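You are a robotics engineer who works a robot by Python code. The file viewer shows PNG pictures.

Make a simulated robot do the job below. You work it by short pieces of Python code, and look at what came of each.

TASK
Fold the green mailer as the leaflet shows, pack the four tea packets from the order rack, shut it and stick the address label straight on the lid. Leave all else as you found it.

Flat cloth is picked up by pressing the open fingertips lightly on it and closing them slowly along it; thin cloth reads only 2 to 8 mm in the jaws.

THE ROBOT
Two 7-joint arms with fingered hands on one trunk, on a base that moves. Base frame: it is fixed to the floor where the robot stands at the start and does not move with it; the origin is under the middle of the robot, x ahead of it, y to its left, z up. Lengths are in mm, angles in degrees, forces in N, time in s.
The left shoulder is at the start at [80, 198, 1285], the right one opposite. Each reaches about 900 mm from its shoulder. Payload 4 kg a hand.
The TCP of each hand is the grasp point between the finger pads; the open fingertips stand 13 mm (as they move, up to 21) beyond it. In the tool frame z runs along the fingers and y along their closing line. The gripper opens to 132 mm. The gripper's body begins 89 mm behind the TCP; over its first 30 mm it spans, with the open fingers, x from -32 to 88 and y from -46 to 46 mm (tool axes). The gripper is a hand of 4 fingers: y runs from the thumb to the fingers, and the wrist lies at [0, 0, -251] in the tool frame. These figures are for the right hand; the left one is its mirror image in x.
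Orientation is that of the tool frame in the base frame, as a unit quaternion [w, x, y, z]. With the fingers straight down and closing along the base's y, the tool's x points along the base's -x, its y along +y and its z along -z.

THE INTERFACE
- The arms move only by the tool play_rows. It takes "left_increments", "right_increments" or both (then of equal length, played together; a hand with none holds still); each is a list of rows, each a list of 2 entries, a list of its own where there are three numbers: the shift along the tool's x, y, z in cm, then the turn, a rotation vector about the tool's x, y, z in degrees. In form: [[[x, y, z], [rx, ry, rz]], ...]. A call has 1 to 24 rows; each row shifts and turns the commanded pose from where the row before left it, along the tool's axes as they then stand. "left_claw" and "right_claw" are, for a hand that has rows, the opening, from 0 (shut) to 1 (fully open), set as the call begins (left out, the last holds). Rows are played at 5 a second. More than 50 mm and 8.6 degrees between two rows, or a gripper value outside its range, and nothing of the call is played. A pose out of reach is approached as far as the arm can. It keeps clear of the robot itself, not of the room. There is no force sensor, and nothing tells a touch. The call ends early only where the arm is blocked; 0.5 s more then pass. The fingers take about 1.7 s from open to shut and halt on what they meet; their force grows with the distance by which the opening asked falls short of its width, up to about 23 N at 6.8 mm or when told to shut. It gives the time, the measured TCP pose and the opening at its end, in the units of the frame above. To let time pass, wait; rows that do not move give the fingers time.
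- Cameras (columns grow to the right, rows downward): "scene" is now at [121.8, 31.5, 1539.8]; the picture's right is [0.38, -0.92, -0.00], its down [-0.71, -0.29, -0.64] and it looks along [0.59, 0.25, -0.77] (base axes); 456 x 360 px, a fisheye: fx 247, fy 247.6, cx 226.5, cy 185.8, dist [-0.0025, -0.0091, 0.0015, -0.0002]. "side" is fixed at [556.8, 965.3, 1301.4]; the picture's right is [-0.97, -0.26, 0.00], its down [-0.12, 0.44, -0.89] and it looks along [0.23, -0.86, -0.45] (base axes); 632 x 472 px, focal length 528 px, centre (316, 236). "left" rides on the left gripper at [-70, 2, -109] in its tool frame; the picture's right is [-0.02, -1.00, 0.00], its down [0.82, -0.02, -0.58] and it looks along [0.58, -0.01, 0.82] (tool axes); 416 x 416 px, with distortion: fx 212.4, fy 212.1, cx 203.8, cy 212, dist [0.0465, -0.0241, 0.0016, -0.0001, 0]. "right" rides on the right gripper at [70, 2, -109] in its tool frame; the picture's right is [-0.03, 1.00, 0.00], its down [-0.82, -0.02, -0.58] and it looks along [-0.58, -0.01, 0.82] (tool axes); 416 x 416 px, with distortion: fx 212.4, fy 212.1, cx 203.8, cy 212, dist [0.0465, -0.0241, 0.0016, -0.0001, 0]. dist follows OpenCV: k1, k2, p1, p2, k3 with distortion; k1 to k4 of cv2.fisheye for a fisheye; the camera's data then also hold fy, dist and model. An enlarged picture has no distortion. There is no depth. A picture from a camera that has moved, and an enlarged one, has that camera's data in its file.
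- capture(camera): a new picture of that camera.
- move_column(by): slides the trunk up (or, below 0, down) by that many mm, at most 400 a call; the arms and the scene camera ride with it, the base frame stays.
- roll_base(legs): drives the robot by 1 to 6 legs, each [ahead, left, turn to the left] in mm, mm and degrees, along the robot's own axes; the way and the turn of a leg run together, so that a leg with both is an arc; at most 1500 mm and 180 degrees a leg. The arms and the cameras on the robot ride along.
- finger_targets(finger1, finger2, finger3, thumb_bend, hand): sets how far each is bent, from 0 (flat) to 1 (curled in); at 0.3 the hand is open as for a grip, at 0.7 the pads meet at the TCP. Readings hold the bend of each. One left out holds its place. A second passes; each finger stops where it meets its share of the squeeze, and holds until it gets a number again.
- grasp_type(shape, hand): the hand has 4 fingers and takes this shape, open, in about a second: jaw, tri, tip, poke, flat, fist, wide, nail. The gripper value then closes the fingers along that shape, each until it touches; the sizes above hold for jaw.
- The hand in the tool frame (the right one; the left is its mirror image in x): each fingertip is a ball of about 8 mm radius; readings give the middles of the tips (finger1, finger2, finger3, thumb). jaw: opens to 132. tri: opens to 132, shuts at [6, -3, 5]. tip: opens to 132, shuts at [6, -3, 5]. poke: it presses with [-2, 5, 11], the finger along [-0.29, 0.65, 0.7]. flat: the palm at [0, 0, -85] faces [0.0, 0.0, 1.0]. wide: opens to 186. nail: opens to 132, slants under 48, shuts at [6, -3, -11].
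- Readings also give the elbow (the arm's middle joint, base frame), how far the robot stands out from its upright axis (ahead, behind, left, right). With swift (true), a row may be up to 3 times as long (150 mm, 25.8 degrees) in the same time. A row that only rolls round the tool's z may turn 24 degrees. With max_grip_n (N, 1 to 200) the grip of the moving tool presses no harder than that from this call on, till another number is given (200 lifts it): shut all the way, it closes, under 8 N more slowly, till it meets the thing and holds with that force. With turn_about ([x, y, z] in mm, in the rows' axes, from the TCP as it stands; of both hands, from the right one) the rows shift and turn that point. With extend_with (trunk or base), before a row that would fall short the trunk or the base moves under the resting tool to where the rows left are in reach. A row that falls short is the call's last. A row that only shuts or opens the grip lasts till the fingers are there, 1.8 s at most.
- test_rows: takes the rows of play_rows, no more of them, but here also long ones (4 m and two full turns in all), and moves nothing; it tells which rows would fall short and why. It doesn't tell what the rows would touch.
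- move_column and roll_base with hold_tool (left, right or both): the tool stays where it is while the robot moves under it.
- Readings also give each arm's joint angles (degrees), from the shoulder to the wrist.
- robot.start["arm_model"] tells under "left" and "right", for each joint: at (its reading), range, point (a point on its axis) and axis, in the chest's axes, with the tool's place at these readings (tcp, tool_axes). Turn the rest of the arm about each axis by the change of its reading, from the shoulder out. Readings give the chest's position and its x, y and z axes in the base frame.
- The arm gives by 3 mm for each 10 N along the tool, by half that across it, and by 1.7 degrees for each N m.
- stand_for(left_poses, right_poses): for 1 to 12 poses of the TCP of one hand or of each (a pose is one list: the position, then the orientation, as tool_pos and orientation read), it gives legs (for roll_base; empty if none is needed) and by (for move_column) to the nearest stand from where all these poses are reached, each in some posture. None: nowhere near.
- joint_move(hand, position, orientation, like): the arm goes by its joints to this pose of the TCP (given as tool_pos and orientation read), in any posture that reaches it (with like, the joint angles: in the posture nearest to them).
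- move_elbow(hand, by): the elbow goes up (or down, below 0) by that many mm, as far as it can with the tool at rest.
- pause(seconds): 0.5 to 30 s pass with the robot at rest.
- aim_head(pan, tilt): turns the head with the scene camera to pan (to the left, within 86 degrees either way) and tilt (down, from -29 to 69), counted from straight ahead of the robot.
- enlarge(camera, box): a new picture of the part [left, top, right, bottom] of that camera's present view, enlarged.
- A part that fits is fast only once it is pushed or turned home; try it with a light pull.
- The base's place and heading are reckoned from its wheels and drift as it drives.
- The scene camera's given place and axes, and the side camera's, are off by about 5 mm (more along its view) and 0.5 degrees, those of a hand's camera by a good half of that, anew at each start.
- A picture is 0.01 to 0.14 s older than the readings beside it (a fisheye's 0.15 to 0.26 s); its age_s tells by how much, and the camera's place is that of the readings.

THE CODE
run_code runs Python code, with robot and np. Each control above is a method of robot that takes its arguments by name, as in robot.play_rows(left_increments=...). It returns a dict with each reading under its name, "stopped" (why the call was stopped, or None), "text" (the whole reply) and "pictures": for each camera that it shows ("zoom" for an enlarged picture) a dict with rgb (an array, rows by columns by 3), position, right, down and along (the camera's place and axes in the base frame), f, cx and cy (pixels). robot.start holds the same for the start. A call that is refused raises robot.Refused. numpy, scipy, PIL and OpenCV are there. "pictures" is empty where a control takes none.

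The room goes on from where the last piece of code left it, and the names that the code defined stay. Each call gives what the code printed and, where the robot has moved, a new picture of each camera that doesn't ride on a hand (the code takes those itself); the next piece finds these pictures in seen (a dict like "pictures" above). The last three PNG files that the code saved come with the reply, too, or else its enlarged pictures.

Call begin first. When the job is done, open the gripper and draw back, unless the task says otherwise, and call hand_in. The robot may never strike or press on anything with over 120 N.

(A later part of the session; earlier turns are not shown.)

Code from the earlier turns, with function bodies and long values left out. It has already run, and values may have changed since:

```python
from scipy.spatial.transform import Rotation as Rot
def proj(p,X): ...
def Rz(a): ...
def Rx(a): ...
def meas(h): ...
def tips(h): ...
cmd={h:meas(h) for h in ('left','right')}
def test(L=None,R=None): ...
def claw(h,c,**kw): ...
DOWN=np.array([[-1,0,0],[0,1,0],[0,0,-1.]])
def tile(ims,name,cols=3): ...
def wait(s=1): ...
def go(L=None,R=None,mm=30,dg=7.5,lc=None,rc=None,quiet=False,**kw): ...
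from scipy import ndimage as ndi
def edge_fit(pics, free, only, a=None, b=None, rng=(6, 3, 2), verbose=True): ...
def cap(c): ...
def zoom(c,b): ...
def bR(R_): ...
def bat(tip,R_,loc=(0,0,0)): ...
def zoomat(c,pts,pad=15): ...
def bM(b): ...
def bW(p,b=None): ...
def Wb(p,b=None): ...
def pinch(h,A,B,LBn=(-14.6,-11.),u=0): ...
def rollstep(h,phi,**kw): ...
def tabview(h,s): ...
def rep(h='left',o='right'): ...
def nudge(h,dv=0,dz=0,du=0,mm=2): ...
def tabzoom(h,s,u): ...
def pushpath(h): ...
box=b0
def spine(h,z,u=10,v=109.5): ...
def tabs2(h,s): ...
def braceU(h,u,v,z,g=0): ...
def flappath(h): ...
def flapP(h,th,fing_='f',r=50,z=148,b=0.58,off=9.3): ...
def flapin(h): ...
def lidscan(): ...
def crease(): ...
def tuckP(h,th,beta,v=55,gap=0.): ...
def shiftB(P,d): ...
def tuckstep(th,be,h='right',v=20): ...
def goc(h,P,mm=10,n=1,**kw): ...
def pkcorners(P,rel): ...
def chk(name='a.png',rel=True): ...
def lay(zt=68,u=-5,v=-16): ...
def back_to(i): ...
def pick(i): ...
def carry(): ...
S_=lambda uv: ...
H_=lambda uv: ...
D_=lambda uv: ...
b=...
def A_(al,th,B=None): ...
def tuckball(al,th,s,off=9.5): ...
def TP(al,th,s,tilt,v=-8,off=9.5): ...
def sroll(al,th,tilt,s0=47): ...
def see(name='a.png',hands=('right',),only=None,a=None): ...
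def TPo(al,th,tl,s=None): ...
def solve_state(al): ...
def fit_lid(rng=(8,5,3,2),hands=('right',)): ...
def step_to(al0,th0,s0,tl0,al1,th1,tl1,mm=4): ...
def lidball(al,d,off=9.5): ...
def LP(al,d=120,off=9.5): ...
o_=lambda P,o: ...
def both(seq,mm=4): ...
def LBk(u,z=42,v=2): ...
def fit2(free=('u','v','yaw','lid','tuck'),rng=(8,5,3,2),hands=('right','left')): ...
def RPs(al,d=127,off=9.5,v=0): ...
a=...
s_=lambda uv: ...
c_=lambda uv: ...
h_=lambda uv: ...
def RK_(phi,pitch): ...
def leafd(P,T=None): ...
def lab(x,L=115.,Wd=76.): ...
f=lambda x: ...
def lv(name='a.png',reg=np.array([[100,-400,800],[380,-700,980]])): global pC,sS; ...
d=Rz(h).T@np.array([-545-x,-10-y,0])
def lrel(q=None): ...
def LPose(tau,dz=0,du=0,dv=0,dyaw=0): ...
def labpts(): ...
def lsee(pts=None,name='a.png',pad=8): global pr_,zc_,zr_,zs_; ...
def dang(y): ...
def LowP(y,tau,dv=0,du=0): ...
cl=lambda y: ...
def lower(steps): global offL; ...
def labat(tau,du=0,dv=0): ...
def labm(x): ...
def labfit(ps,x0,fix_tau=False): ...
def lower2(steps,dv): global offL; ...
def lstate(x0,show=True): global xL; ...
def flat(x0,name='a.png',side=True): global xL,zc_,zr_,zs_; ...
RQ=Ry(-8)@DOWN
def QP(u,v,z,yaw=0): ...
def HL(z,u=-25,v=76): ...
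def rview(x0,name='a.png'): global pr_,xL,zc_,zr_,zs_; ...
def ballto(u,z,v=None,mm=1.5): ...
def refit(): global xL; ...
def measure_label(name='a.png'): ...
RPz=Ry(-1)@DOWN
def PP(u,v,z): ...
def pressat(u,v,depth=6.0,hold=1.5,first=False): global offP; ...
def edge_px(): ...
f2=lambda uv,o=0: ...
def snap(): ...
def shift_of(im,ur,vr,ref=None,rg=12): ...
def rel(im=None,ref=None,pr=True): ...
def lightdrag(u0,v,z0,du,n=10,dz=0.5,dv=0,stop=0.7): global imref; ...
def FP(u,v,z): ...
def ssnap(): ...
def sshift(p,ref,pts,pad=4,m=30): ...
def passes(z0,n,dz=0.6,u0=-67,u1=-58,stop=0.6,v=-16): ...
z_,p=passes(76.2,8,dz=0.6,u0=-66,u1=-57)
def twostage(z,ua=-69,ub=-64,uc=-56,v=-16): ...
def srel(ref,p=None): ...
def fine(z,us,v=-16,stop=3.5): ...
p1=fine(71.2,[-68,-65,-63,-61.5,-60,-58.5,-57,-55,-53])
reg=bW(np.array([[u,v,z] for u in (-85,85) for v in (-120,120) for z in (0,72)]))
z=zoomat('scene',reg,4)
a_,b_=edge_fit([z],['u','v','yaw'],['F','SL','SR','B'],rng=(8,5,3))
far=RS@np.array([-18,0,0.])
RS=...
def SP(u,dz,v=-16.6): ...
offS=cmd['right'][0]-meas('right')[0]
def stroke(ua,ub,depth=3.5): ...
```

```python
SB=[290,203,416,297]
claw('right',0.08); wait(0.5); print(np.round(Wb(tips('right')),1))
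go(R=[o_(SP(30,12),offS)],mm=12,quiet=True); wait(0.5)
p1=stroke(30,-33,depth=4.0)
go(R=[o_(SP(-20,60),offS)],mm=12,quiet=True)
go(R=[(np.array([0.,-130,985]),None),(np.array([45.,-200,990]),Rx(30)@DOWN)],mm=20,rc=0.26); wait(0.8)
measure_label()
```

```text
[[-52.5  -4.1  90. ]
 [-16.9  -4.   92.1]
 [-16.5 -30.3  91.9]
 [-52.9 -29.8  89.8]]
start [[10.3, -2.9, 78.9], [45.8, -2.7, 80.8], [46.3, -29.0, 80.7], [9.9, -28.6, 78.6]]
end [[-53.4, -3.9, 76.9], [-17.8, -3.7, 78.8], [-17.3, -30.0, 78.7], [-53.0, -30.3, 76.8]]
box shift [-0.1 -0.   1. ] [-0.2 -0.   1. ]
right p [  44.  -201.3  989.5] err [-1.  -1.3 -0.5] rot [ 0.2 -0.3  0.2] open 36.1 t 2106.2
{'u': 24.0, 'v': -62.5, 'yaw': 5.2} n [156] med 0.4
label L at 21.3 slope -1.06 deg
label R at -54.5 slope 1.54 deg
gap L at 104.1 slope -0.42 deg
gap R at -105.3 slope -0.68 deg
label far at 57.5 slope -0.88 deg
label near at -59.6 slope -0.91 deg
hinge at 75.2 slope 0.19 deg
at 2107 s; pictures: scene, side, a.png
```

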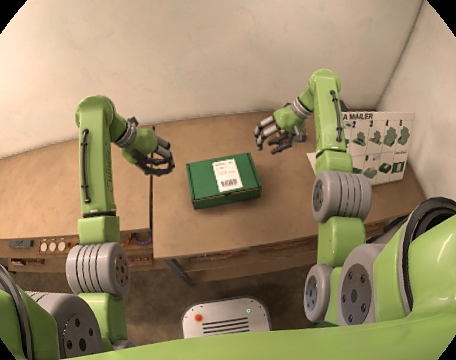

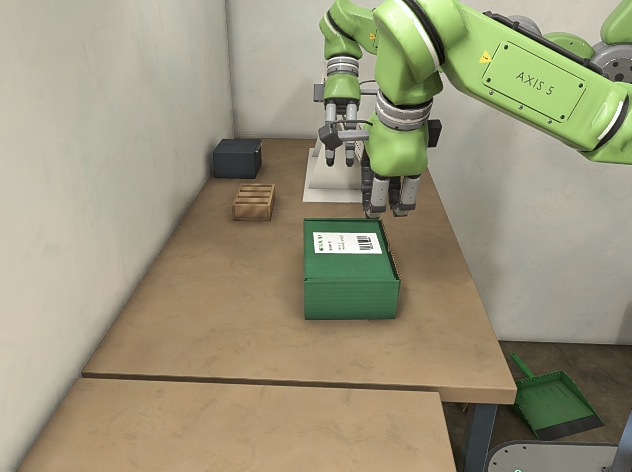

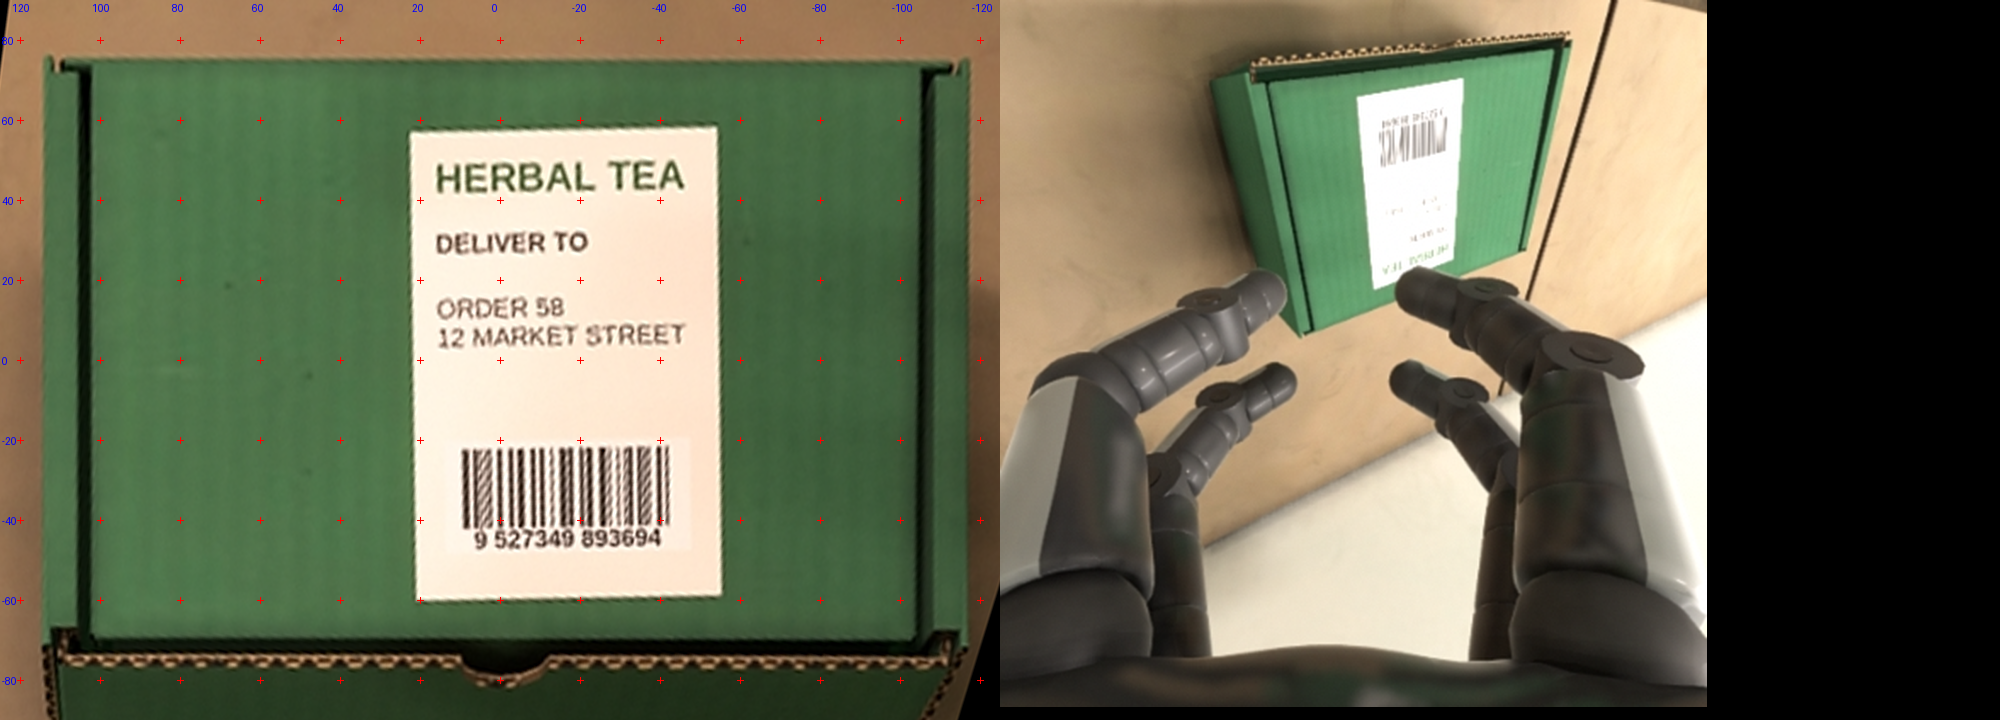

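```python
go(R=[(np.array([-20.,-130,980]),bR(RPz)),FP(-67,-16,105)],mm=20,rc=0.26,quiet=True); goc('right',FP(-67,-16,88),mm=6); wait(0.8)
offF=cmd['right'][0]-meas('right')[0]; offF[2]=0; print('offF',offF)
# find the height at which the tips touch the lid (box unheld: it is dragged a little)
ref=ssnap()
for z in (77,76,75.2,74.4,73.6,72.8,72):
    go(R=[o_(FP(-68,-16,z+2),offF),o_(FP(-68,-16,z),offF)],mm=1.5,quiet=True); wait(0.4)
    go(R=[o_(FP(-64.5,-16,z),offF)],mm=1.2,quiet=True); wait(0.6)
    p,l,a,b=srel(ref); t=Wb(meas('right')[0]+meas('right')[1]@[-18,0,5.3])
    print('z %.1f tip (%.1f %.1f %.1f)'%(z,*t),'label (%.2f %.2f) boxL (%.2f %.2f) boxR (%.2f %.2f)'%(*l[:2],*a[:2],*b[:2]))
    go(R=[o_(FP(-64.5,-16,z+4),offF),o_(FP(-68,-16,z+4),offF)],mm=2,quiet=True)
    if abs(a[0])+abs(b[0])>0.5: break
zt=z; d=bM(box)@np.r_[(a[:2]+b[:2])/2,0]; box['u']+=d[0]; box['v']+=d[1]
tile([p,cap('right')],'a.png',2)
```

```text
right at [-58.3 -86.  895.4] resid [ 1.   0.  -0.1]
offF [2.1 0.1 0. ]
Traceback (most recent call last):
  File "code271", line 6, in <module>
    go(R=[o_(FP(-68,-16,z+2),offF),o_(FP(-68,-16,z),offF)],mm=1.5,quiet=True); wait(0.4)
                                                                               ~~~~^^^^^
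  File "code11", line 2, in wait
    def wait(s=1): upd(robot.pause(seconds=s))
                       ~~~~~~~~~~~^^^^^^^^^^^
Refused: 0.4 is not a number from 0.5 to 30
at 2114 s; pictures: scene, side, 3108_zoom.png
```

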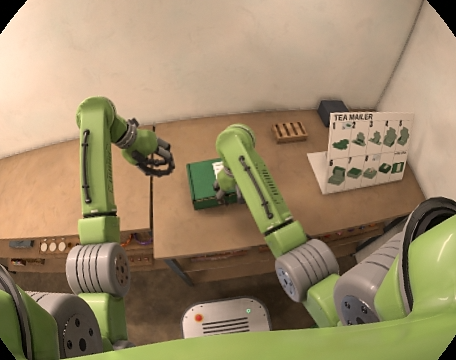

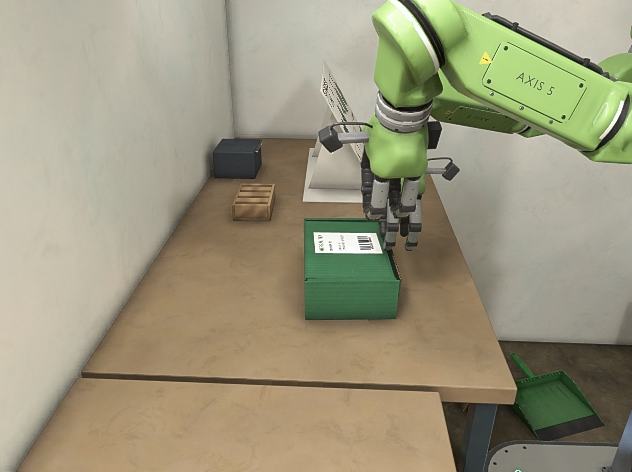

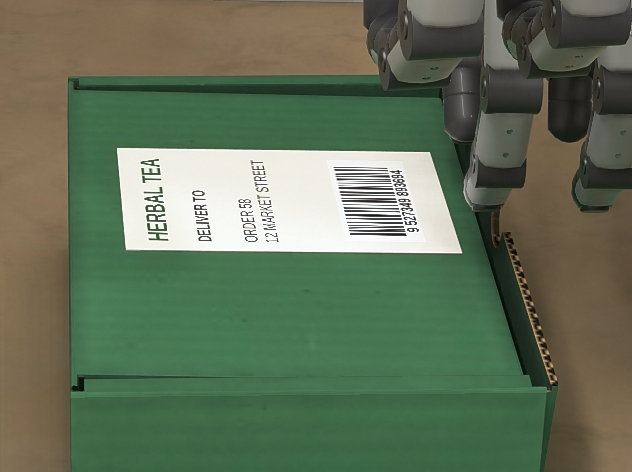

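```python
for z in (77,76,75.2,74.4,73.6,72.8,72):
    go(R=[o_(FP(-68,-16,z+2),offF),o_(FP(-68,-16,z),offF)],mm=1.5,quiet=True); wait(0.5)
    go(R=[o_(FP(-64.5,-16,z),offF)],mm=1.2,quiet=True); wait(0.6)
    p,l,a,b=srel(ref); t=Wb(meas('right')[0]+meas('right')[1]@[-18,0,5.3])
    print('z %.1f tip (%.1f %.1f %.1f)'%(z,*t),'label (%.2f %.2f) boxL (%.2f %.2f) boxR (%.2f %.2f)'%(*l[:2],*a[:2],*b[:2]))
    go(R=[o_(FP(-64.5,-16,z+4),offF),o_(FP(-68,-16,z+4),offF)],mm=2,quiet=True)
    if abs(a[0])+abs(b[0])>0.5: break
zt=z; d=bM(box)@np.r_[(a[:2]+b[:2])/2,0]; box['u']+=d[0]; box['v']+=d[1]
tile([p,cap('right')],'a.png',2)
```

```text
z 77.0 tip (-65.0 -15.8 75.8) label (-0.67 0.07) boxL (-0.79 0.11) boxR (-0.47 0.08)
at 2118 s; pictures: scene, side, a.png
```

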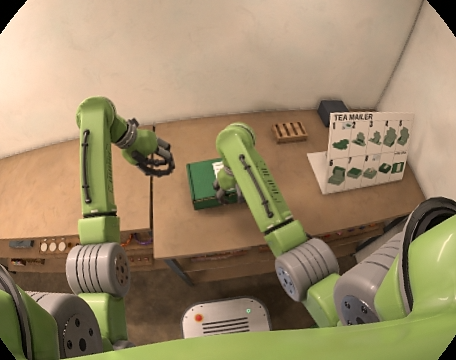

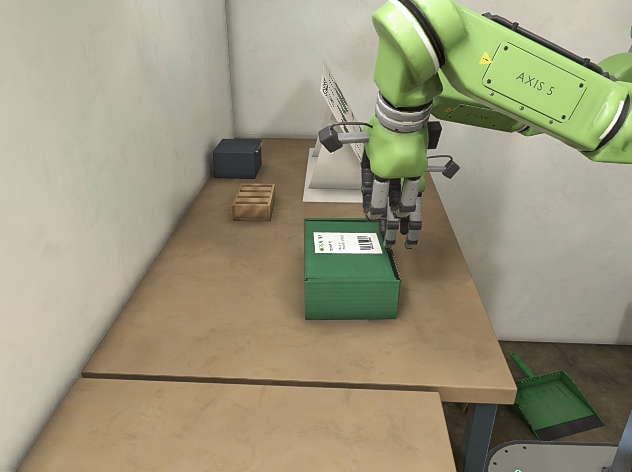

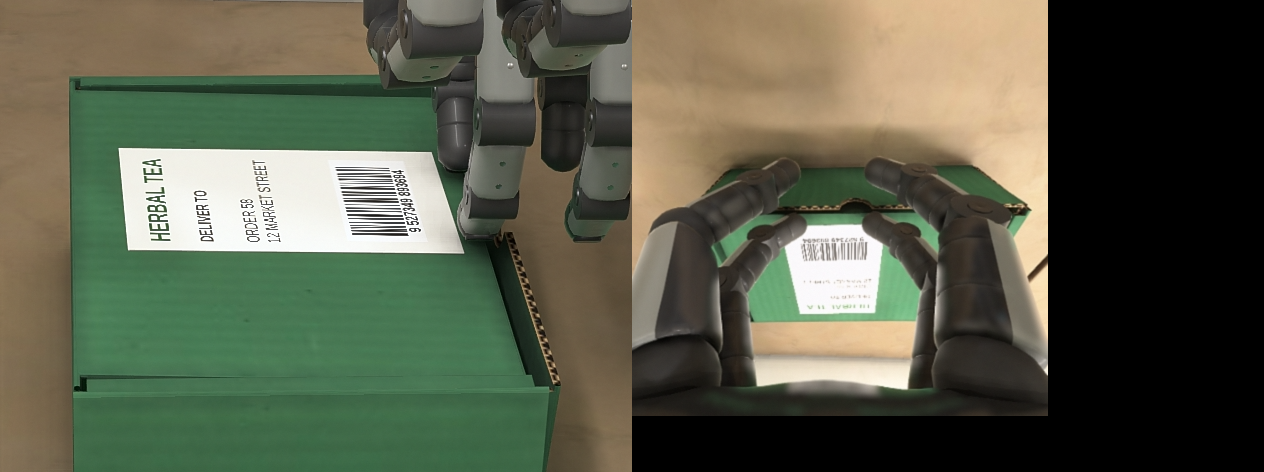

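```python
go(R=[o_(FP(-65.5,-16,81),offF)],mm=1.5,quiet=True); wait(0.5); ref=ssnap()
for z in (77,76.3,75.6,74.9,74.2,73.5):
    go(R=[o_(FP(-65.5,-16,z+2),offF),o_(FP(-65.5,-16,z),offF)],mm=1.5,quiet=True); wait(0.5)
    p,l0,a0,b0=srel(ref)
    go(R=[o_(FP(-63,-16,z),offF)],mm=1.2,quiet=True); wait(0.6)
    p,l,a,b=srel(ref); t=Wb(meas('right')[0]+meas('right')[1]@[-18,0,5.3])
    print('z %.1f tip (%.1f %.1f %.1f)'%(z,*t),'down %.2f'%a0[0],'label (%.2f %.2f) boxL (%.2f %.2f) boxR (%.2f %.2f)'%(*l[:2],*a[:2],*b[:2]))
    go(R=[o_(FP(-63,-16,z+4),offF),o_(FP(-65.5,-16,z+4),offF)],mm=2,quiet=True)
    if a[0]+b[0]-a0[0]-b0[0]>0.5: break
zt=z; d=bM(box)@np.r_[(a[:2]+b[:2])/2,0]; box['u']+=d[0]; box['v']+=d[1]
tile([p,cap('right')],'a.png',2)
```

```text
z 77.0 tip (-64.6 -17.2 76.6) down -0.00 label (0.01 -0.00) boxL (-0.00 -0.00) boxR (-0.00 0.00)
z 76.3 tip (-64.9 -16.9 75.1) down -0.00 label (0.01 0.00) boxL (0.00 -0.00) boxR (0.00 0.01)
z 75.6 tip (-63.7 -16.4 75.2) down 0.00 label (0.03 0.01) boxL (0.01 0.00) boxR (0.02 -0.01)
z 74.9 tip (-63.9 -16.8 76.8) down 0.02 label (0.18 -0.01) boxL (0.11 0.00) boxR (0.15 0.02)
z 74.2 tip (-63.6 -16.7 76.6) down 0.14 label (0.22 -0.01) boxL (0.16 0.00) boxR (0.22 0.02)
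z 73.5 tip (-64.7 -16.2 75.6) down 0.18 label (0.27 -0.01) boxL (0.21 0.00) boxR (0.29 0.03)
at 2145 s; pictures: scene, side, a.png
```

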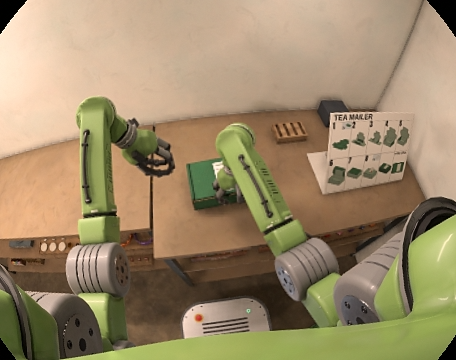

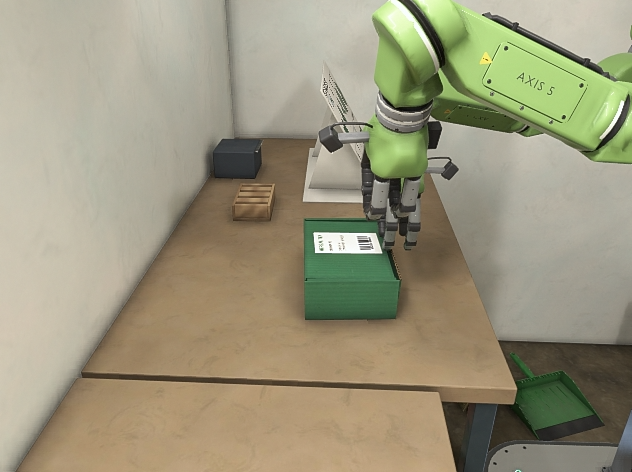

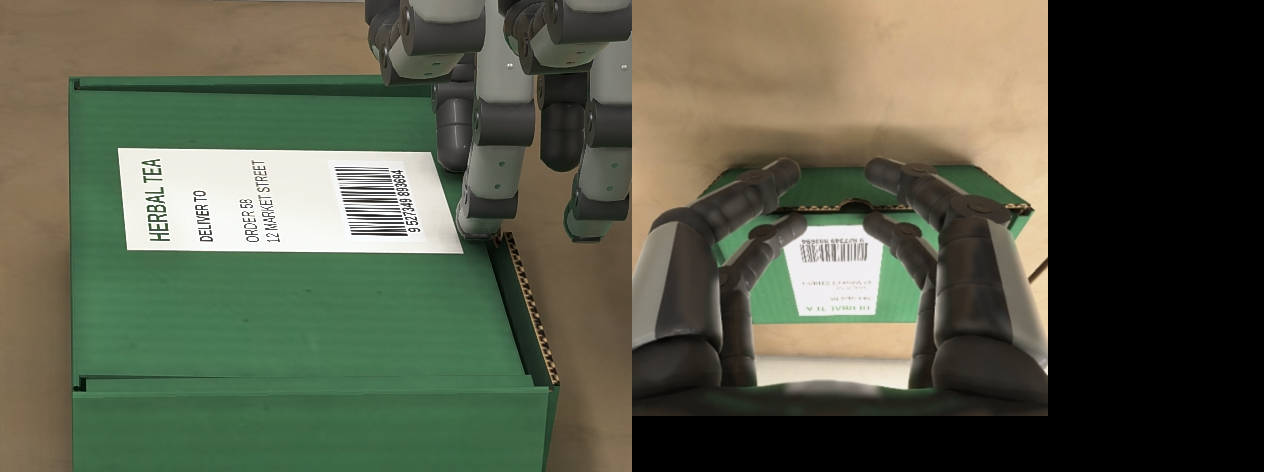

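```python
go(R=[o_(FP(-65.5,-16,105),offF)],mm=6,quiet=True)
go(R=[QP(66,-16,110)],mm=20,quiet=True); goc('right',QP(65.5,-16,90),mm=6); wait(0.8)
offQ=cmd['right'][0]-meas('right')[0]; offQ[2]=0; print('offQ',offQ)
go(L=[HL(150,-20,90)],mm=20,quiet=True); goc('left',HL(110,-20,70),mm=12); goc('left',HL(86,-20,66),mm=6); wait(0.8)
offL=cmd['left'][0]-meas('left')[0]; offL[2]=0.6
go(L=[o_(HL(75,-20,66),offL)],mm=1.5,quiet=True); wait(0.8); print('left tips',np.round(Wb(tips('left')),1).tolist())
def srel(ref,p=None):
    p=p or ssnap(); B=lambda ur,vr,z=71: bW(np.array([[u,v,z] for u in ur for v in vr]))
    return p,sshift(p,ref,B((12,36),(-48,16))),sshift(p,ref,B((66,80),(98,118))),sshift(p,ref,B((-70,-58),(98,118),69))
for z in (84,82,81,80,79.3):
    go(R=[o_(QP(65.5,-16,z),offQ)],mm=1.5,quiet=True); wait(0.6); print(z,np.round(Wb(meas('right')[0]+meas('right')[1]@[18,0,5.3]),1))
tile([ssnap(),cap('right'),cap('left')],'a.png',3)
```

```text
right at [108.4 -73.1 899.4] resid [ 1.1 -2.2 -0.9]
offQ [2.3 1.4 0. ]
left at [ -1.9   8.1 916.8] resid [ 1.2  0.4 -0.2]
left at [ -1.1   4.  894.1] resid [1.6 0.3 1.1]
left tips [[-4.0, 72.8, 76.5], [-38.4, 67.2, 76.3], [-37.7, 58.4, 79.6], [-2.1, 63.6, 80.1]]
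84 [ 64.4 -15.7  83.4]
82 [ 63.8 -15.4  80.8]
81 [ 65.  -15.6  80.5]
80 [ 65.3 -14.3  81.5]
79.3 [ 65.4 -14.4  81.7]
at 2166 s; pictures: scene, side, a.png
```

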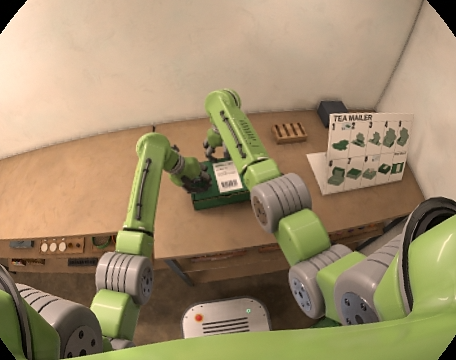

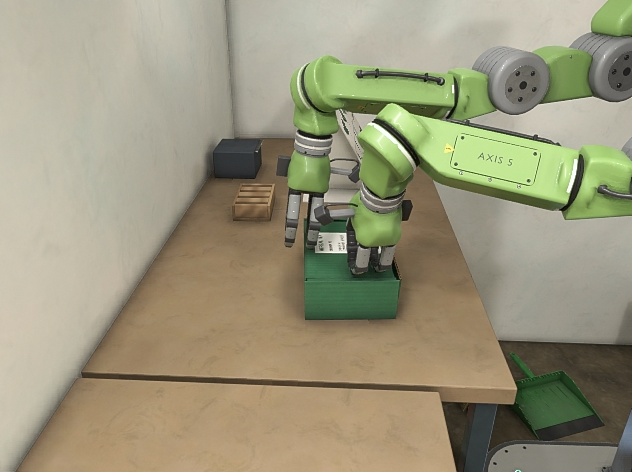

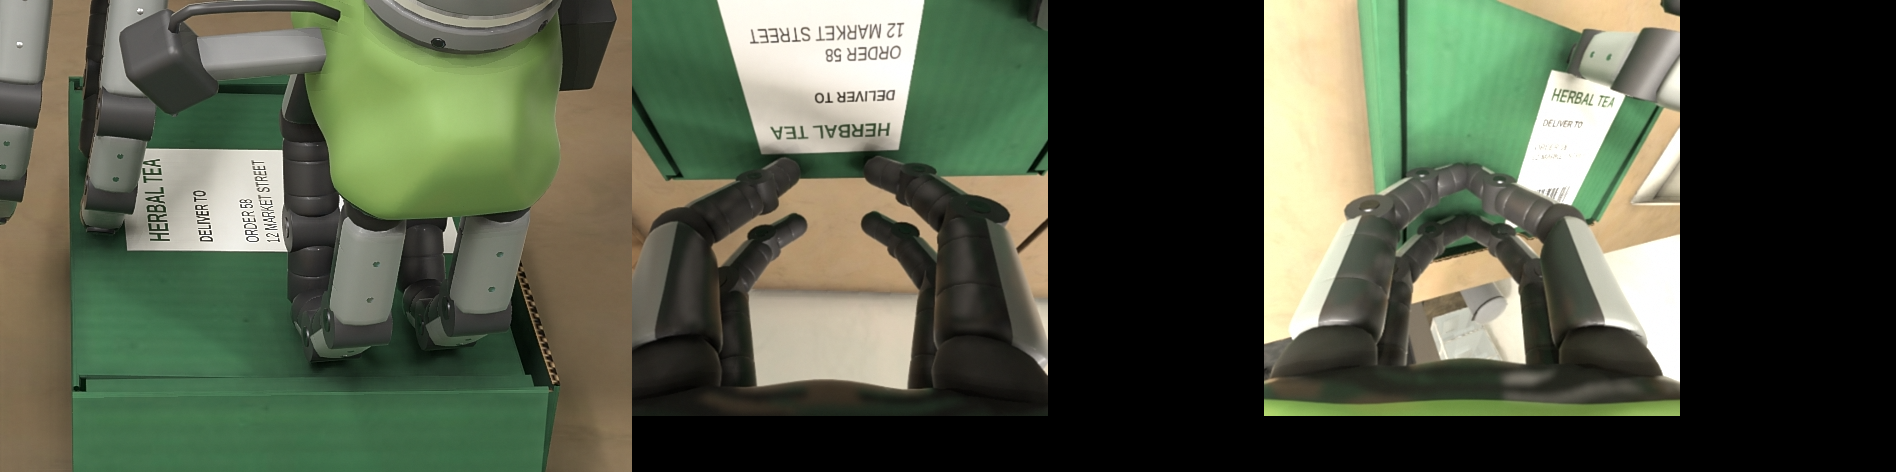

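```python
def gap():
    p=zoom('right',[160,110,250,200]); us=np.arange(42,88,0.1); out=[]
    for v in (-22,-19,-16,-13,-10):
        uv=proj(p,bW(np.array([[u,v,72.5] for u in us]))); r=ndi.map_coordinates(ndi.gaussian_filter(p['rgb'][...,0].astype(np.float32),1.0),[uv[:,1],uv[:,0]],order=1,mode='nearest')
        g=np.gradient(ndi.gaussian_filter1d(r,2)); j=np.where(us>66)[0][0]; k=j+g[j:].argmax(); m=np.where((us>us[k]-21.5)&(us<us[k]-8))[0]; i=m[g[m].argmin()]; out.append([us[i],us[k]])
    o=np.median(out,0); return o[1]-o[0],o,p
g0,o,pg0=gap(); print('gap',g0,o); ref=ssnap()
for u in np.arange(64.3,53,-1.2):
    go(R=[o_(QP(u,-16,79.6),offQ)],mm=1.2,quiet=True); wait(0.5)
    g,o,pg=gap(); p,l,a,b=srel(ref); t=Wb(meas('right')[0]+meas('right')[1]@[18,0,5.3])
    print('u %.1f tip (%.1f %.1f %.1f) gap %.2f'%(u,*t,g),'label (%.2f %.2f) boxL (%.2f %.2f) boxF (%.2f %.2f)'%(*l[:2],*a[:2],*b[:2]))
    if g-g0>0.6 or l[0]<-3: break
tile([pg0,pg,p],'a.png',3)
```

```text
gap 17.400000000000247 [57.2 74.6]
u 64.3 tip (62.3 -15.0 79.3) gap 17.40 label (-0.00 0.00) boxL (0.00 -0.01) boxF (-0.00 -0.01)
u 63.1 tip (62.3 -14.9 79.1) gap 17.40 label (-0.00 0.00) boxL (-0.00 -0.00) boxF (-0.01 -0.01)
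u 61.9 tip (61.1 -14.5 80.8) gap 17.50 label (-0.01 0.01) boxL (-0.01 -0.00) boxF (-0.01 -0.01)
u 60.7 tip (59.5 -15.0 81.3) gap 18.20 label (-0.82 0.12) boxL (-0.03 -0.03) boxF (-0.01 0.06)
at 2170 s; pictures: scene, side, a.png
```

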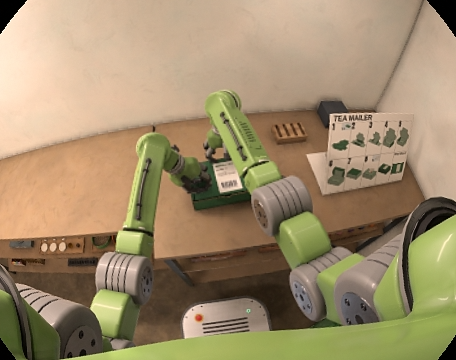

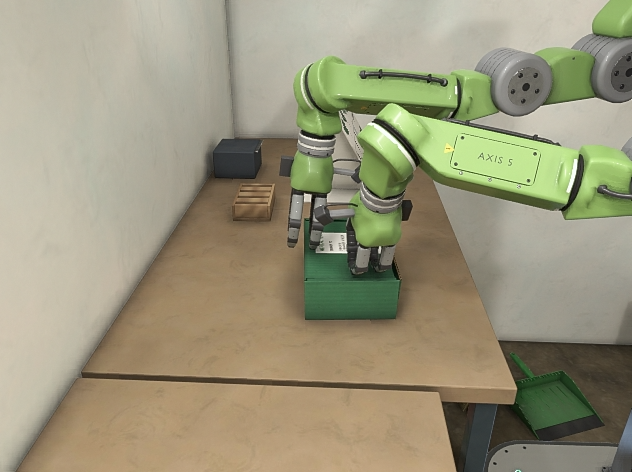

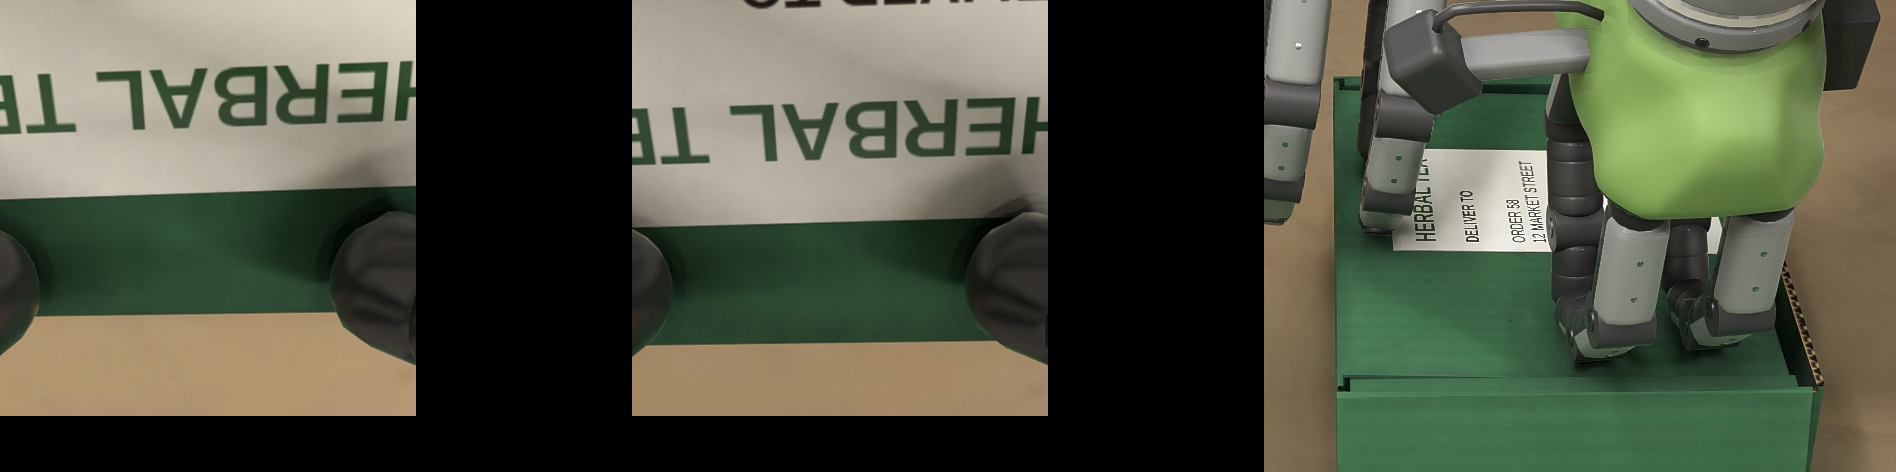

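```python
for u in (61.9,63.1,65):
    go(R=[o_(QP(u,-16,79.6),offQ)],mm=1.2,quiet=True); wait(0.7)
    g,o,pg=gap(); p,l,a,b=srel(ref); t=Wb(meas('right')[0]+meas('right')[1]@[18,0,5.3])
    print('u %.1f tip (%.1f %.1f %.1f) gap %.2f'%(u,*t,g),'label (%.2f %.2f) boxL (%.2f %.2f) boxF (%.2f %.2f)'%(*l[:2],*a[:2],*b[:2]))
z1=zoomat('side',bW(np.array([[u,v,z] for u in (45,80) for v in (0,25) for z in (68,88)])),1)
z2=zoom('left',[275,30,345,100])
tile([z1,z2,pg],'a.png',3)
```

```text
u 61.9 tip (60.3 -14.8 81.5) gap 18.00 label (-0.82 0.10) boxL (-0.02 -0.02) boxF (-0.01 0.06)
u 63.1 tip (62.5 -14.9 80.7) gap 17.90 label (-0.81 0.10) boxL (-0.02 -0.02) boxF (-0.01 0.06)
u 65.0 tip (63.9 -14.9 81.5) gap 18.20 label (-0.79 0.10) boxL (-0.01 -0.02) boxF (-0.01 0.06)
at 2174 s; pictures: scene, side, a.png
```

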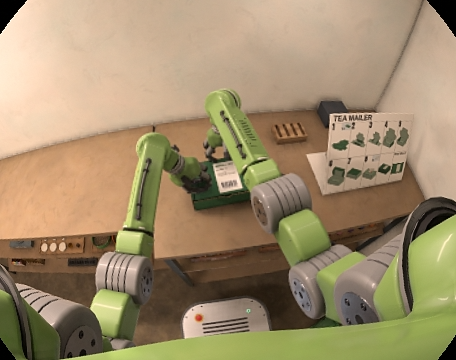

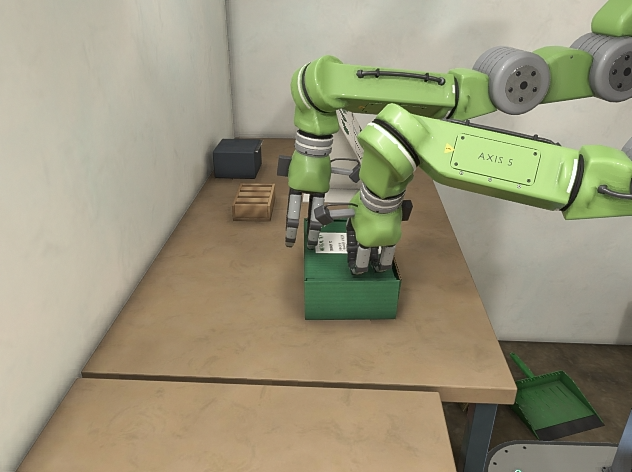

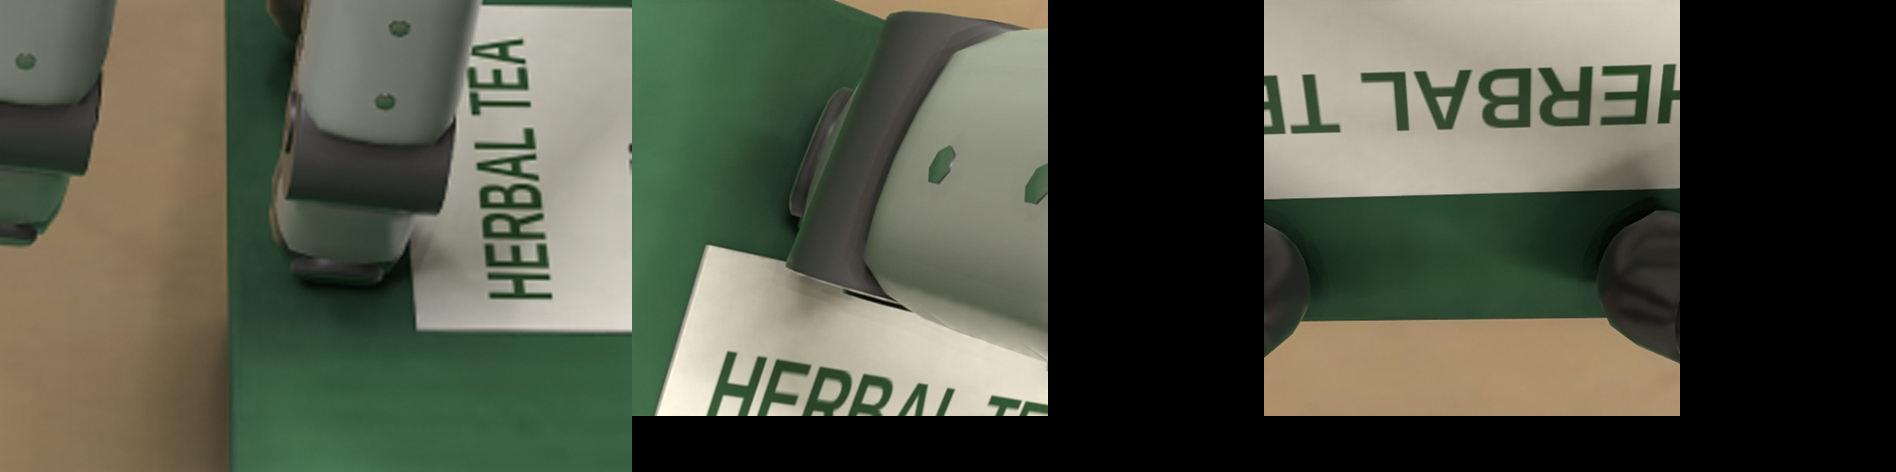

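```python
go(R=[o_(QP(65,-16,90),offQ)],mm=2.5,quiet=True); go(R=[o_(QP(65,-16,115),offQ)],mm=10,quiet=True)
go(L=[(cmd['left'][0]+[0,0,10],None)],mm=2,quiet=True)
go(L=[(cmd['left'][0]+[0,20,40],None),(np.array([-16.,92,1040]),None)],mm=15,quiet=True)
print(RQ.round(3))
RN=RQ.copy(); RN[0,2]*=-1; RN[2,0]*=-1
RN=Rot.from_euler('y',10,degrees=True).as_matrix()@RPz; print(RN.round(3))
def NP(u,v,z,yaw=0): return bat([u,v,z],Rz(yaw)@RN,[-18,0,5.3])
test(R=[NP(-66,-16,110),NP(-66,-16,76)])
go(R=[NP(-66,-16,110)],mm=15,quiet=True); goc('right',NP(-66,-16,88),mm=6); wait(0.8)
offN=cmd['right'][0]-meas('right')[0]; offN[2]=0; print('offN',offN,np.round(Wb(tips('right')),1))
def srel(ref,p=None):
    p=p or ssnap(); B=lambda ur,vr,z=71: bW(np.array([[u,v,z] for u in ur for v in vr]))
    return p,sshift(p,ref,B((12,52),(-48,16))),sshift(p,ref,B((66,80),(98,118))),sshift(p,ref,B((68,80),(-118,-98)))
ref=ssnap()
for z in (81,79,78,77,76.2):
    go(R=[o_(NP(-66.5,-16,z),offN)],mm=1.5,quiet=True); wait(0.6); p,l,a,b=srel(ref)
    print(z,np.round(Wb(meas('right')[0]+meas('right')[1]@[-18,0,5.3]),1),'label (%.2f %.2f) boxL (%.2f %.2f) boxR (%.2f %.2f)'%(*l[:2],*a[:2],*b[:2]))
zz=zoomat('side',bW(np.array([[u,v,z] for u in (-90,-45) for v in (-5,25) for z in (62,85)])),1)
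tile([p,zz,cap('right')],'a.png',3)
```

```text
[[-1.   0.   0.1]
 [ 0.   1.   0. ]
 [-0.1  0.  -1. ]]
[[-1.   0.  -0.2]
 [ 0.   1.   0. ]
 [ 0.2  0.  -1. ]]
every row is in reach
right fingertips at the last pose, as now bent (base frame): [[603.0, 162.0, 884.0], [637.0, 173.0, 878.0], [653.0, 126.0, 878.0], [619.0, 115.0, 884.0]]
right at [-58.  -86.9 897.2] resid [-0.4 -1.1 -1.4]
offN [3.5 0.9 0. ] [[-102.     8.    92.8]
 [ -66.4    7.7   88.1]
 [ -66.3  -42.3   87.7]
 [-101.7  -42.6   93.5]]
81 [-65.6 -15.1  80.8] label (0.01 -0.00) boxL (0.00 -0.00) boxR (-0.01 -0.01)
79 [-65.2 -15.9  78.7] label (0.01 -0.00) boxL (0.00 -0.00) boxR (-0.00 -0.01)
78 [-65.9 -14.5  78.3] label (0.01 -0.00) boxL (-0.00 -0.00) boxR (-0.01 -0.01)
77 [-64.1 -16.3  76.8] label (0.01 -0.00) boxL (0.00 -0.01) boxR (-0.00 0.00)
76.2 [-64.3 -16.3  76.3] label (0.00 0.00) boxL (-0.00 -0.00) boxR (-0.01 -0.00)
at 2192 s; pictures: scene, side, a.png
```

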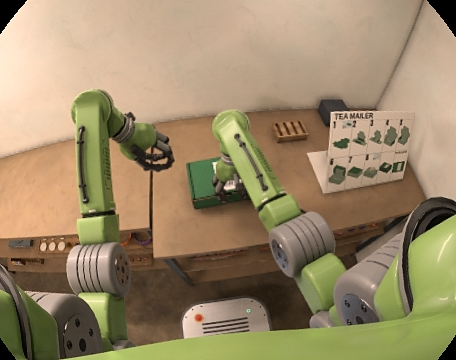

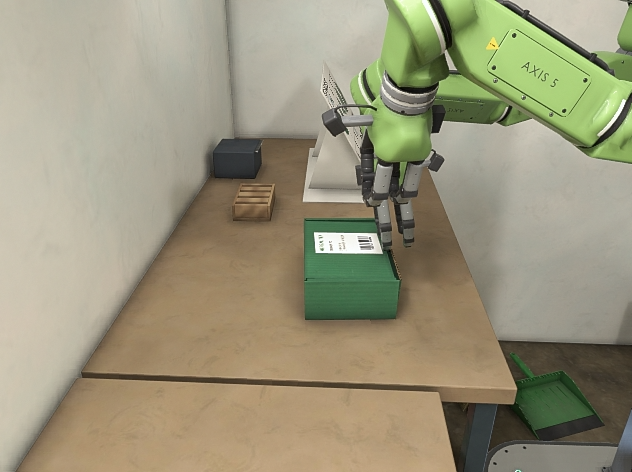

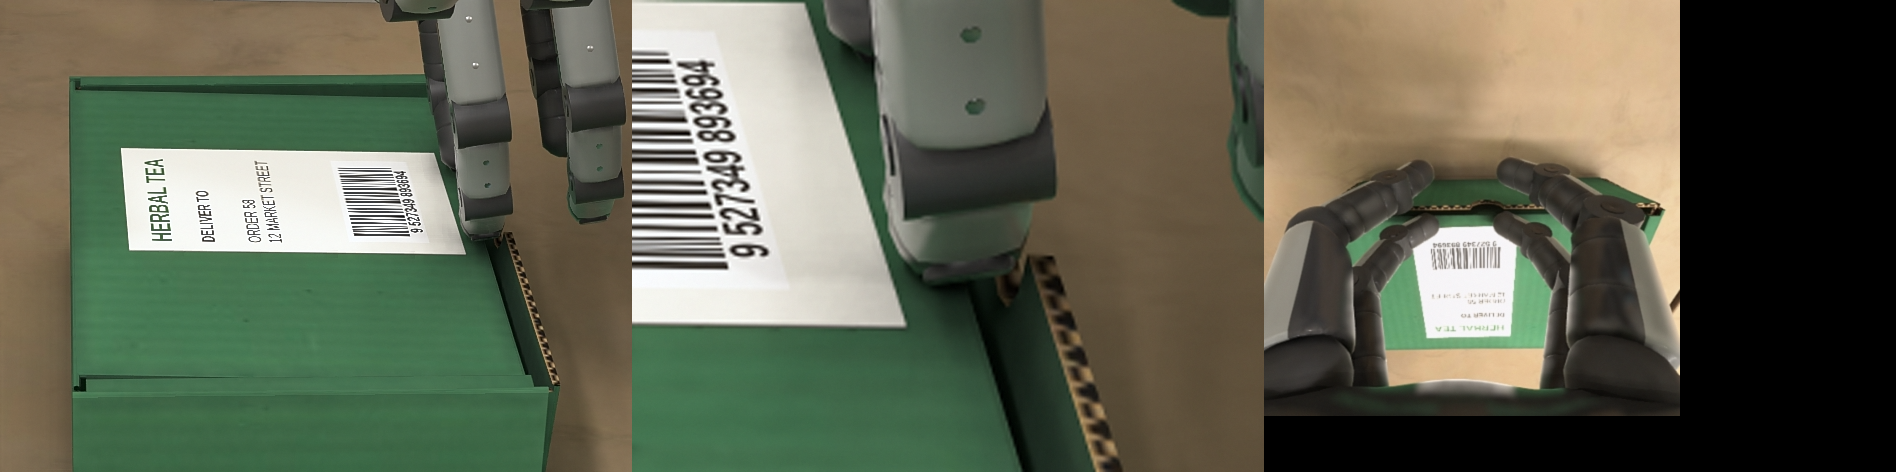

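```python
def npush(z,us,stop=3.3,v=-16,yaw=0,bstop=3.0):
    ref=ssnap()
    for u in us:
        go(R=[o_(NP(u,v,z,yaw),offN)],mm=1.2,quiet=True); wait(0.5); p,l,a,b=srel(ref); bx=a[0]+(b[0]-a[0])*124/216
        print('u %.1f tip'%u,np.round(Wb(meas('right')[0]+meas('right')[1]@[-18,0,5.3]),1),'label (%.2f %.2f) box %.2f (L %.2f R %.2f) slip %.2f'%(*l[:2],bx,a[0],b[0],l[0]-bx))
        if l[0]-bx>stop or bx>bstop: break
    d=bM(box)@np.r_[(a[:2]+b[:2])/2,0]; box['u']+=d[0]; box['v']+=d[1]; box['yaw']+=np.degrees((b[0]-a[0])/216)
    return p
p=npush(75.4,np.arange(-66.5,-52,1.2))
zz=zoomat('side',bW(np.array([[u,v,z] for u in (-90,-45) for v in (-5,25) for z in (62,85)])),1)
tile([p,zz,cap('right')],'a.png',3)
```

```text
u -66.5 tip [-64.9 -16.6  77.3] label (0.00 0.00) box -0.00 (L 0.00 R -0.01) slip 0.01
u -65.3 tip [-64.  -15.8  77.5] label (0.22 0.01) box 0.22 (L 0.11 R 0.29) slip 0.01
u -64.1 tip [-65.5 -16.3  76.2] label (0.39 0.04) box 0.38 (L 0.29 R 0.45) slip 0.01
u -62.9 tip [-61.2 -15.7  78. ] label (0.40 0.04) box 0.39 (L 0.30 R 0.46) slip 0.01
u -61.7 tip [-61.6 -15.   77.4] label (0.55 -0.00) box 0.53 (L 0.35 R 0.67) slip 0.02
u -60.5 tip [-59.5 -14.7  75.8] label (2.14 -0.74) box 2.03 (L 2.65 R 1.57) slip 0.11
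u -59.3 tip [-58.1 -17.2  75.7] label (3.35 -0.90) box 3.14 (L 4.07 R 2.45) slip 0.21
at 2200 s; pictures: scene, side, a.png
```

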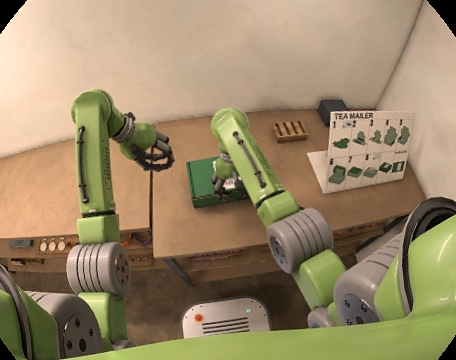

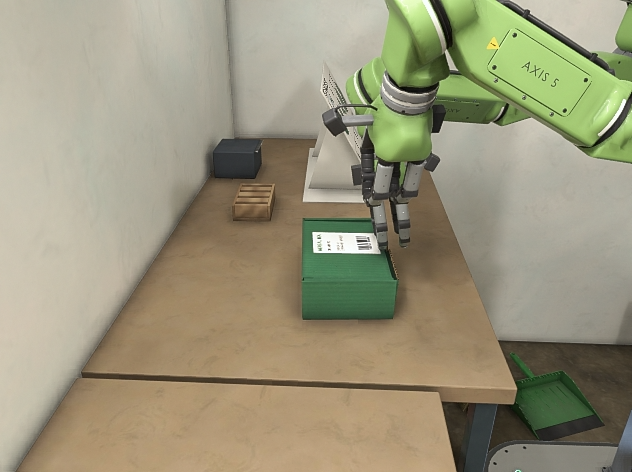

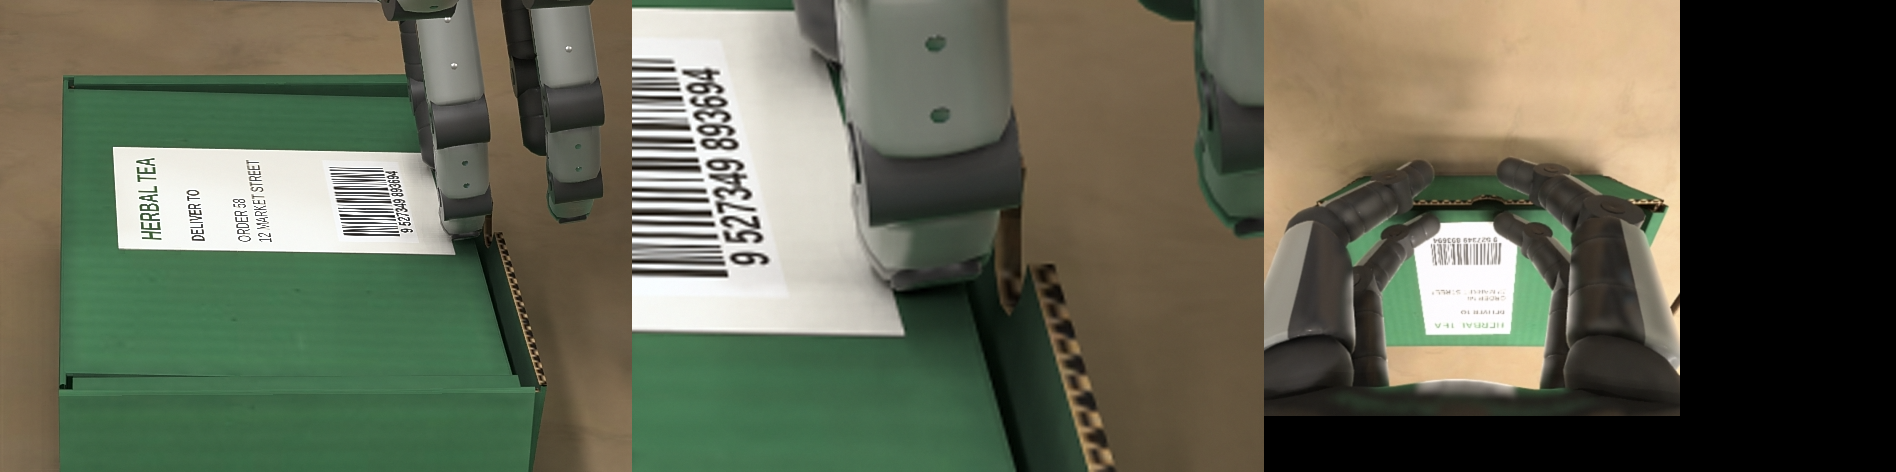

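```python
go(R=[(cmd['right'][0]+[-2,0,0],None)],mm=1.2,quiet=True)
go(R=[(cmd['right'][0]+[0,0,8],None)],mm=2,quiet=True); go(R=[(cmd['right'][0]+[0,0,25],None)],mm=10,quiet=True)
print(box)
go(R=[QP(66,-16,110)],mm=20,quiet=True); goc('right',QP(65.5,-16,90),mm=6); wait(0.8)
offQ=cmd['right'][0]-meas('right')[0]; offQ[2]=0; print('offQ',offQ)
def srel(ref,p=None):
    p=p or ssnap(); B=lambda ur,vr,z=71: bW(np.array([[u,v,z] for u in ur for v in vr]))
    return p,sshift(p,ref,B((-50,10),(-48,16),69)),sshift(p,ref,B((66,80),(98,118))),sshift(p,ref,B((-84,-68),(-25,20),69))
def qpush(z,us,stop=0.6,v=-16,yaw=0,bstop=3.0):
    ref=ssnap(); g0=gap()[0]; print('gap0',g0)
    for u in us:
        go(R=[o_(QP(u,v,z,yaw),offQ)],mm=1.2,quiet=True); wait(0.5); p,l,a,b=srel(ref); g=gap()[0]
        print('u %.1f tip'%u,np.round(Wb(meas('right')[0]+meas('right')[1]@[18,0,5.3]),1),'gap %.2f label (%.2f %.2f) notch (%.2f %.2f) boxL (%.2f %.2f)'%(g,*l[:2],*b[:2],*a[:2]))
        if b[0]-l[0]>stop or -b[0]>bstop: break
    d=bM(box)@np.r_[b[:2],0]; box['u']+=d[0]; box['v']+=d[1]
    return p
for z in (84,82,81,80.3):
    go(R=[o_(QP(65.5,-16,z),offQ)],mm=1.5,quiet=True); wait(0.6); print(z,np.round(Wb(meas('right')[0]+meas('right')[1]@[18,0,5.3]),1))
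p=qpush(80.3,np.arange(64.3,50,-1.2))
zz=zoomat('side',bW(np.array([[u,v,z] for u in (40,80) for v in (0,25) for z in (68,88)])),1)
tile([p,zz,cap('right')],'a.png',3)
```

```text
{'u': np.float64(26.967603986418816), 'v': np.float64(-63.203079390009876), 'z': 802.5, 'yaw': np.float64(4.724780273623286), 'pitch': 0.0, 'roll': 0.0}
right at [111.3 -72.2 898.9] resid [ 0.7  0.2 -1.4]
offQ [2.6 0.7 0. ]
84 [ 65.1 -15.4  83.8]
82 [ 65.5 -15.7  81.2]
81 [ 63.  -15.4  82.1]
80.3 [ 65.1 -15.6  80.3]
gap0 18.300000000000253
u 64.3 tip [ 65.1 -15.6  80.3] gap 18.30 label (-0.00 0.00) notch (0.00 -0.00) boxL (-0.00 -0.00)
u 63.1 tip [ 62.2 -16.2  80. ] gap 18.10 label (-0.00 0.00) notch (0.00 -0.00) boxL (-0.00 0.00)
u 61.9 tip [ 62.3 -14.9  80.8] gap 18.00 label (-0.00 0.00) notch (-0.00 -0.01) boxL (-0.00 0.00)
u 60.7 tip [ 59.6 -15.9  79.8] gap 18.10 label (-0.13 0.02) notch (-0.16 -0.16) boxL (-0.08 0.03)
u 59.5 tip [ 59.6 -16.   79.8] gap 18.10 label (-0.14 0.02) notch (-0.16 -0.16) boxL (-0.08 0.04)
u 58.3 tip [ 59.6 -15.7  80.3] gap 18.30 label (-0.89 0.05) notch (-0.85 0.29) boxL (-0.91 0.16)
u 57.1 tip [ 57.8 -16.1  81.3] gap 18.30 label (-2.38 0.79) notch (-2.34 0.69) boxL (-2.46 0.77)
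u 55.9 tip [ 55.2 -15.9  81.5] gap 17.90 label (-4.11 0.76) notch (-3.98 0.90) boxL (-3.71 0.55)
at 2221 s; pictures: scene, side, a.png
```

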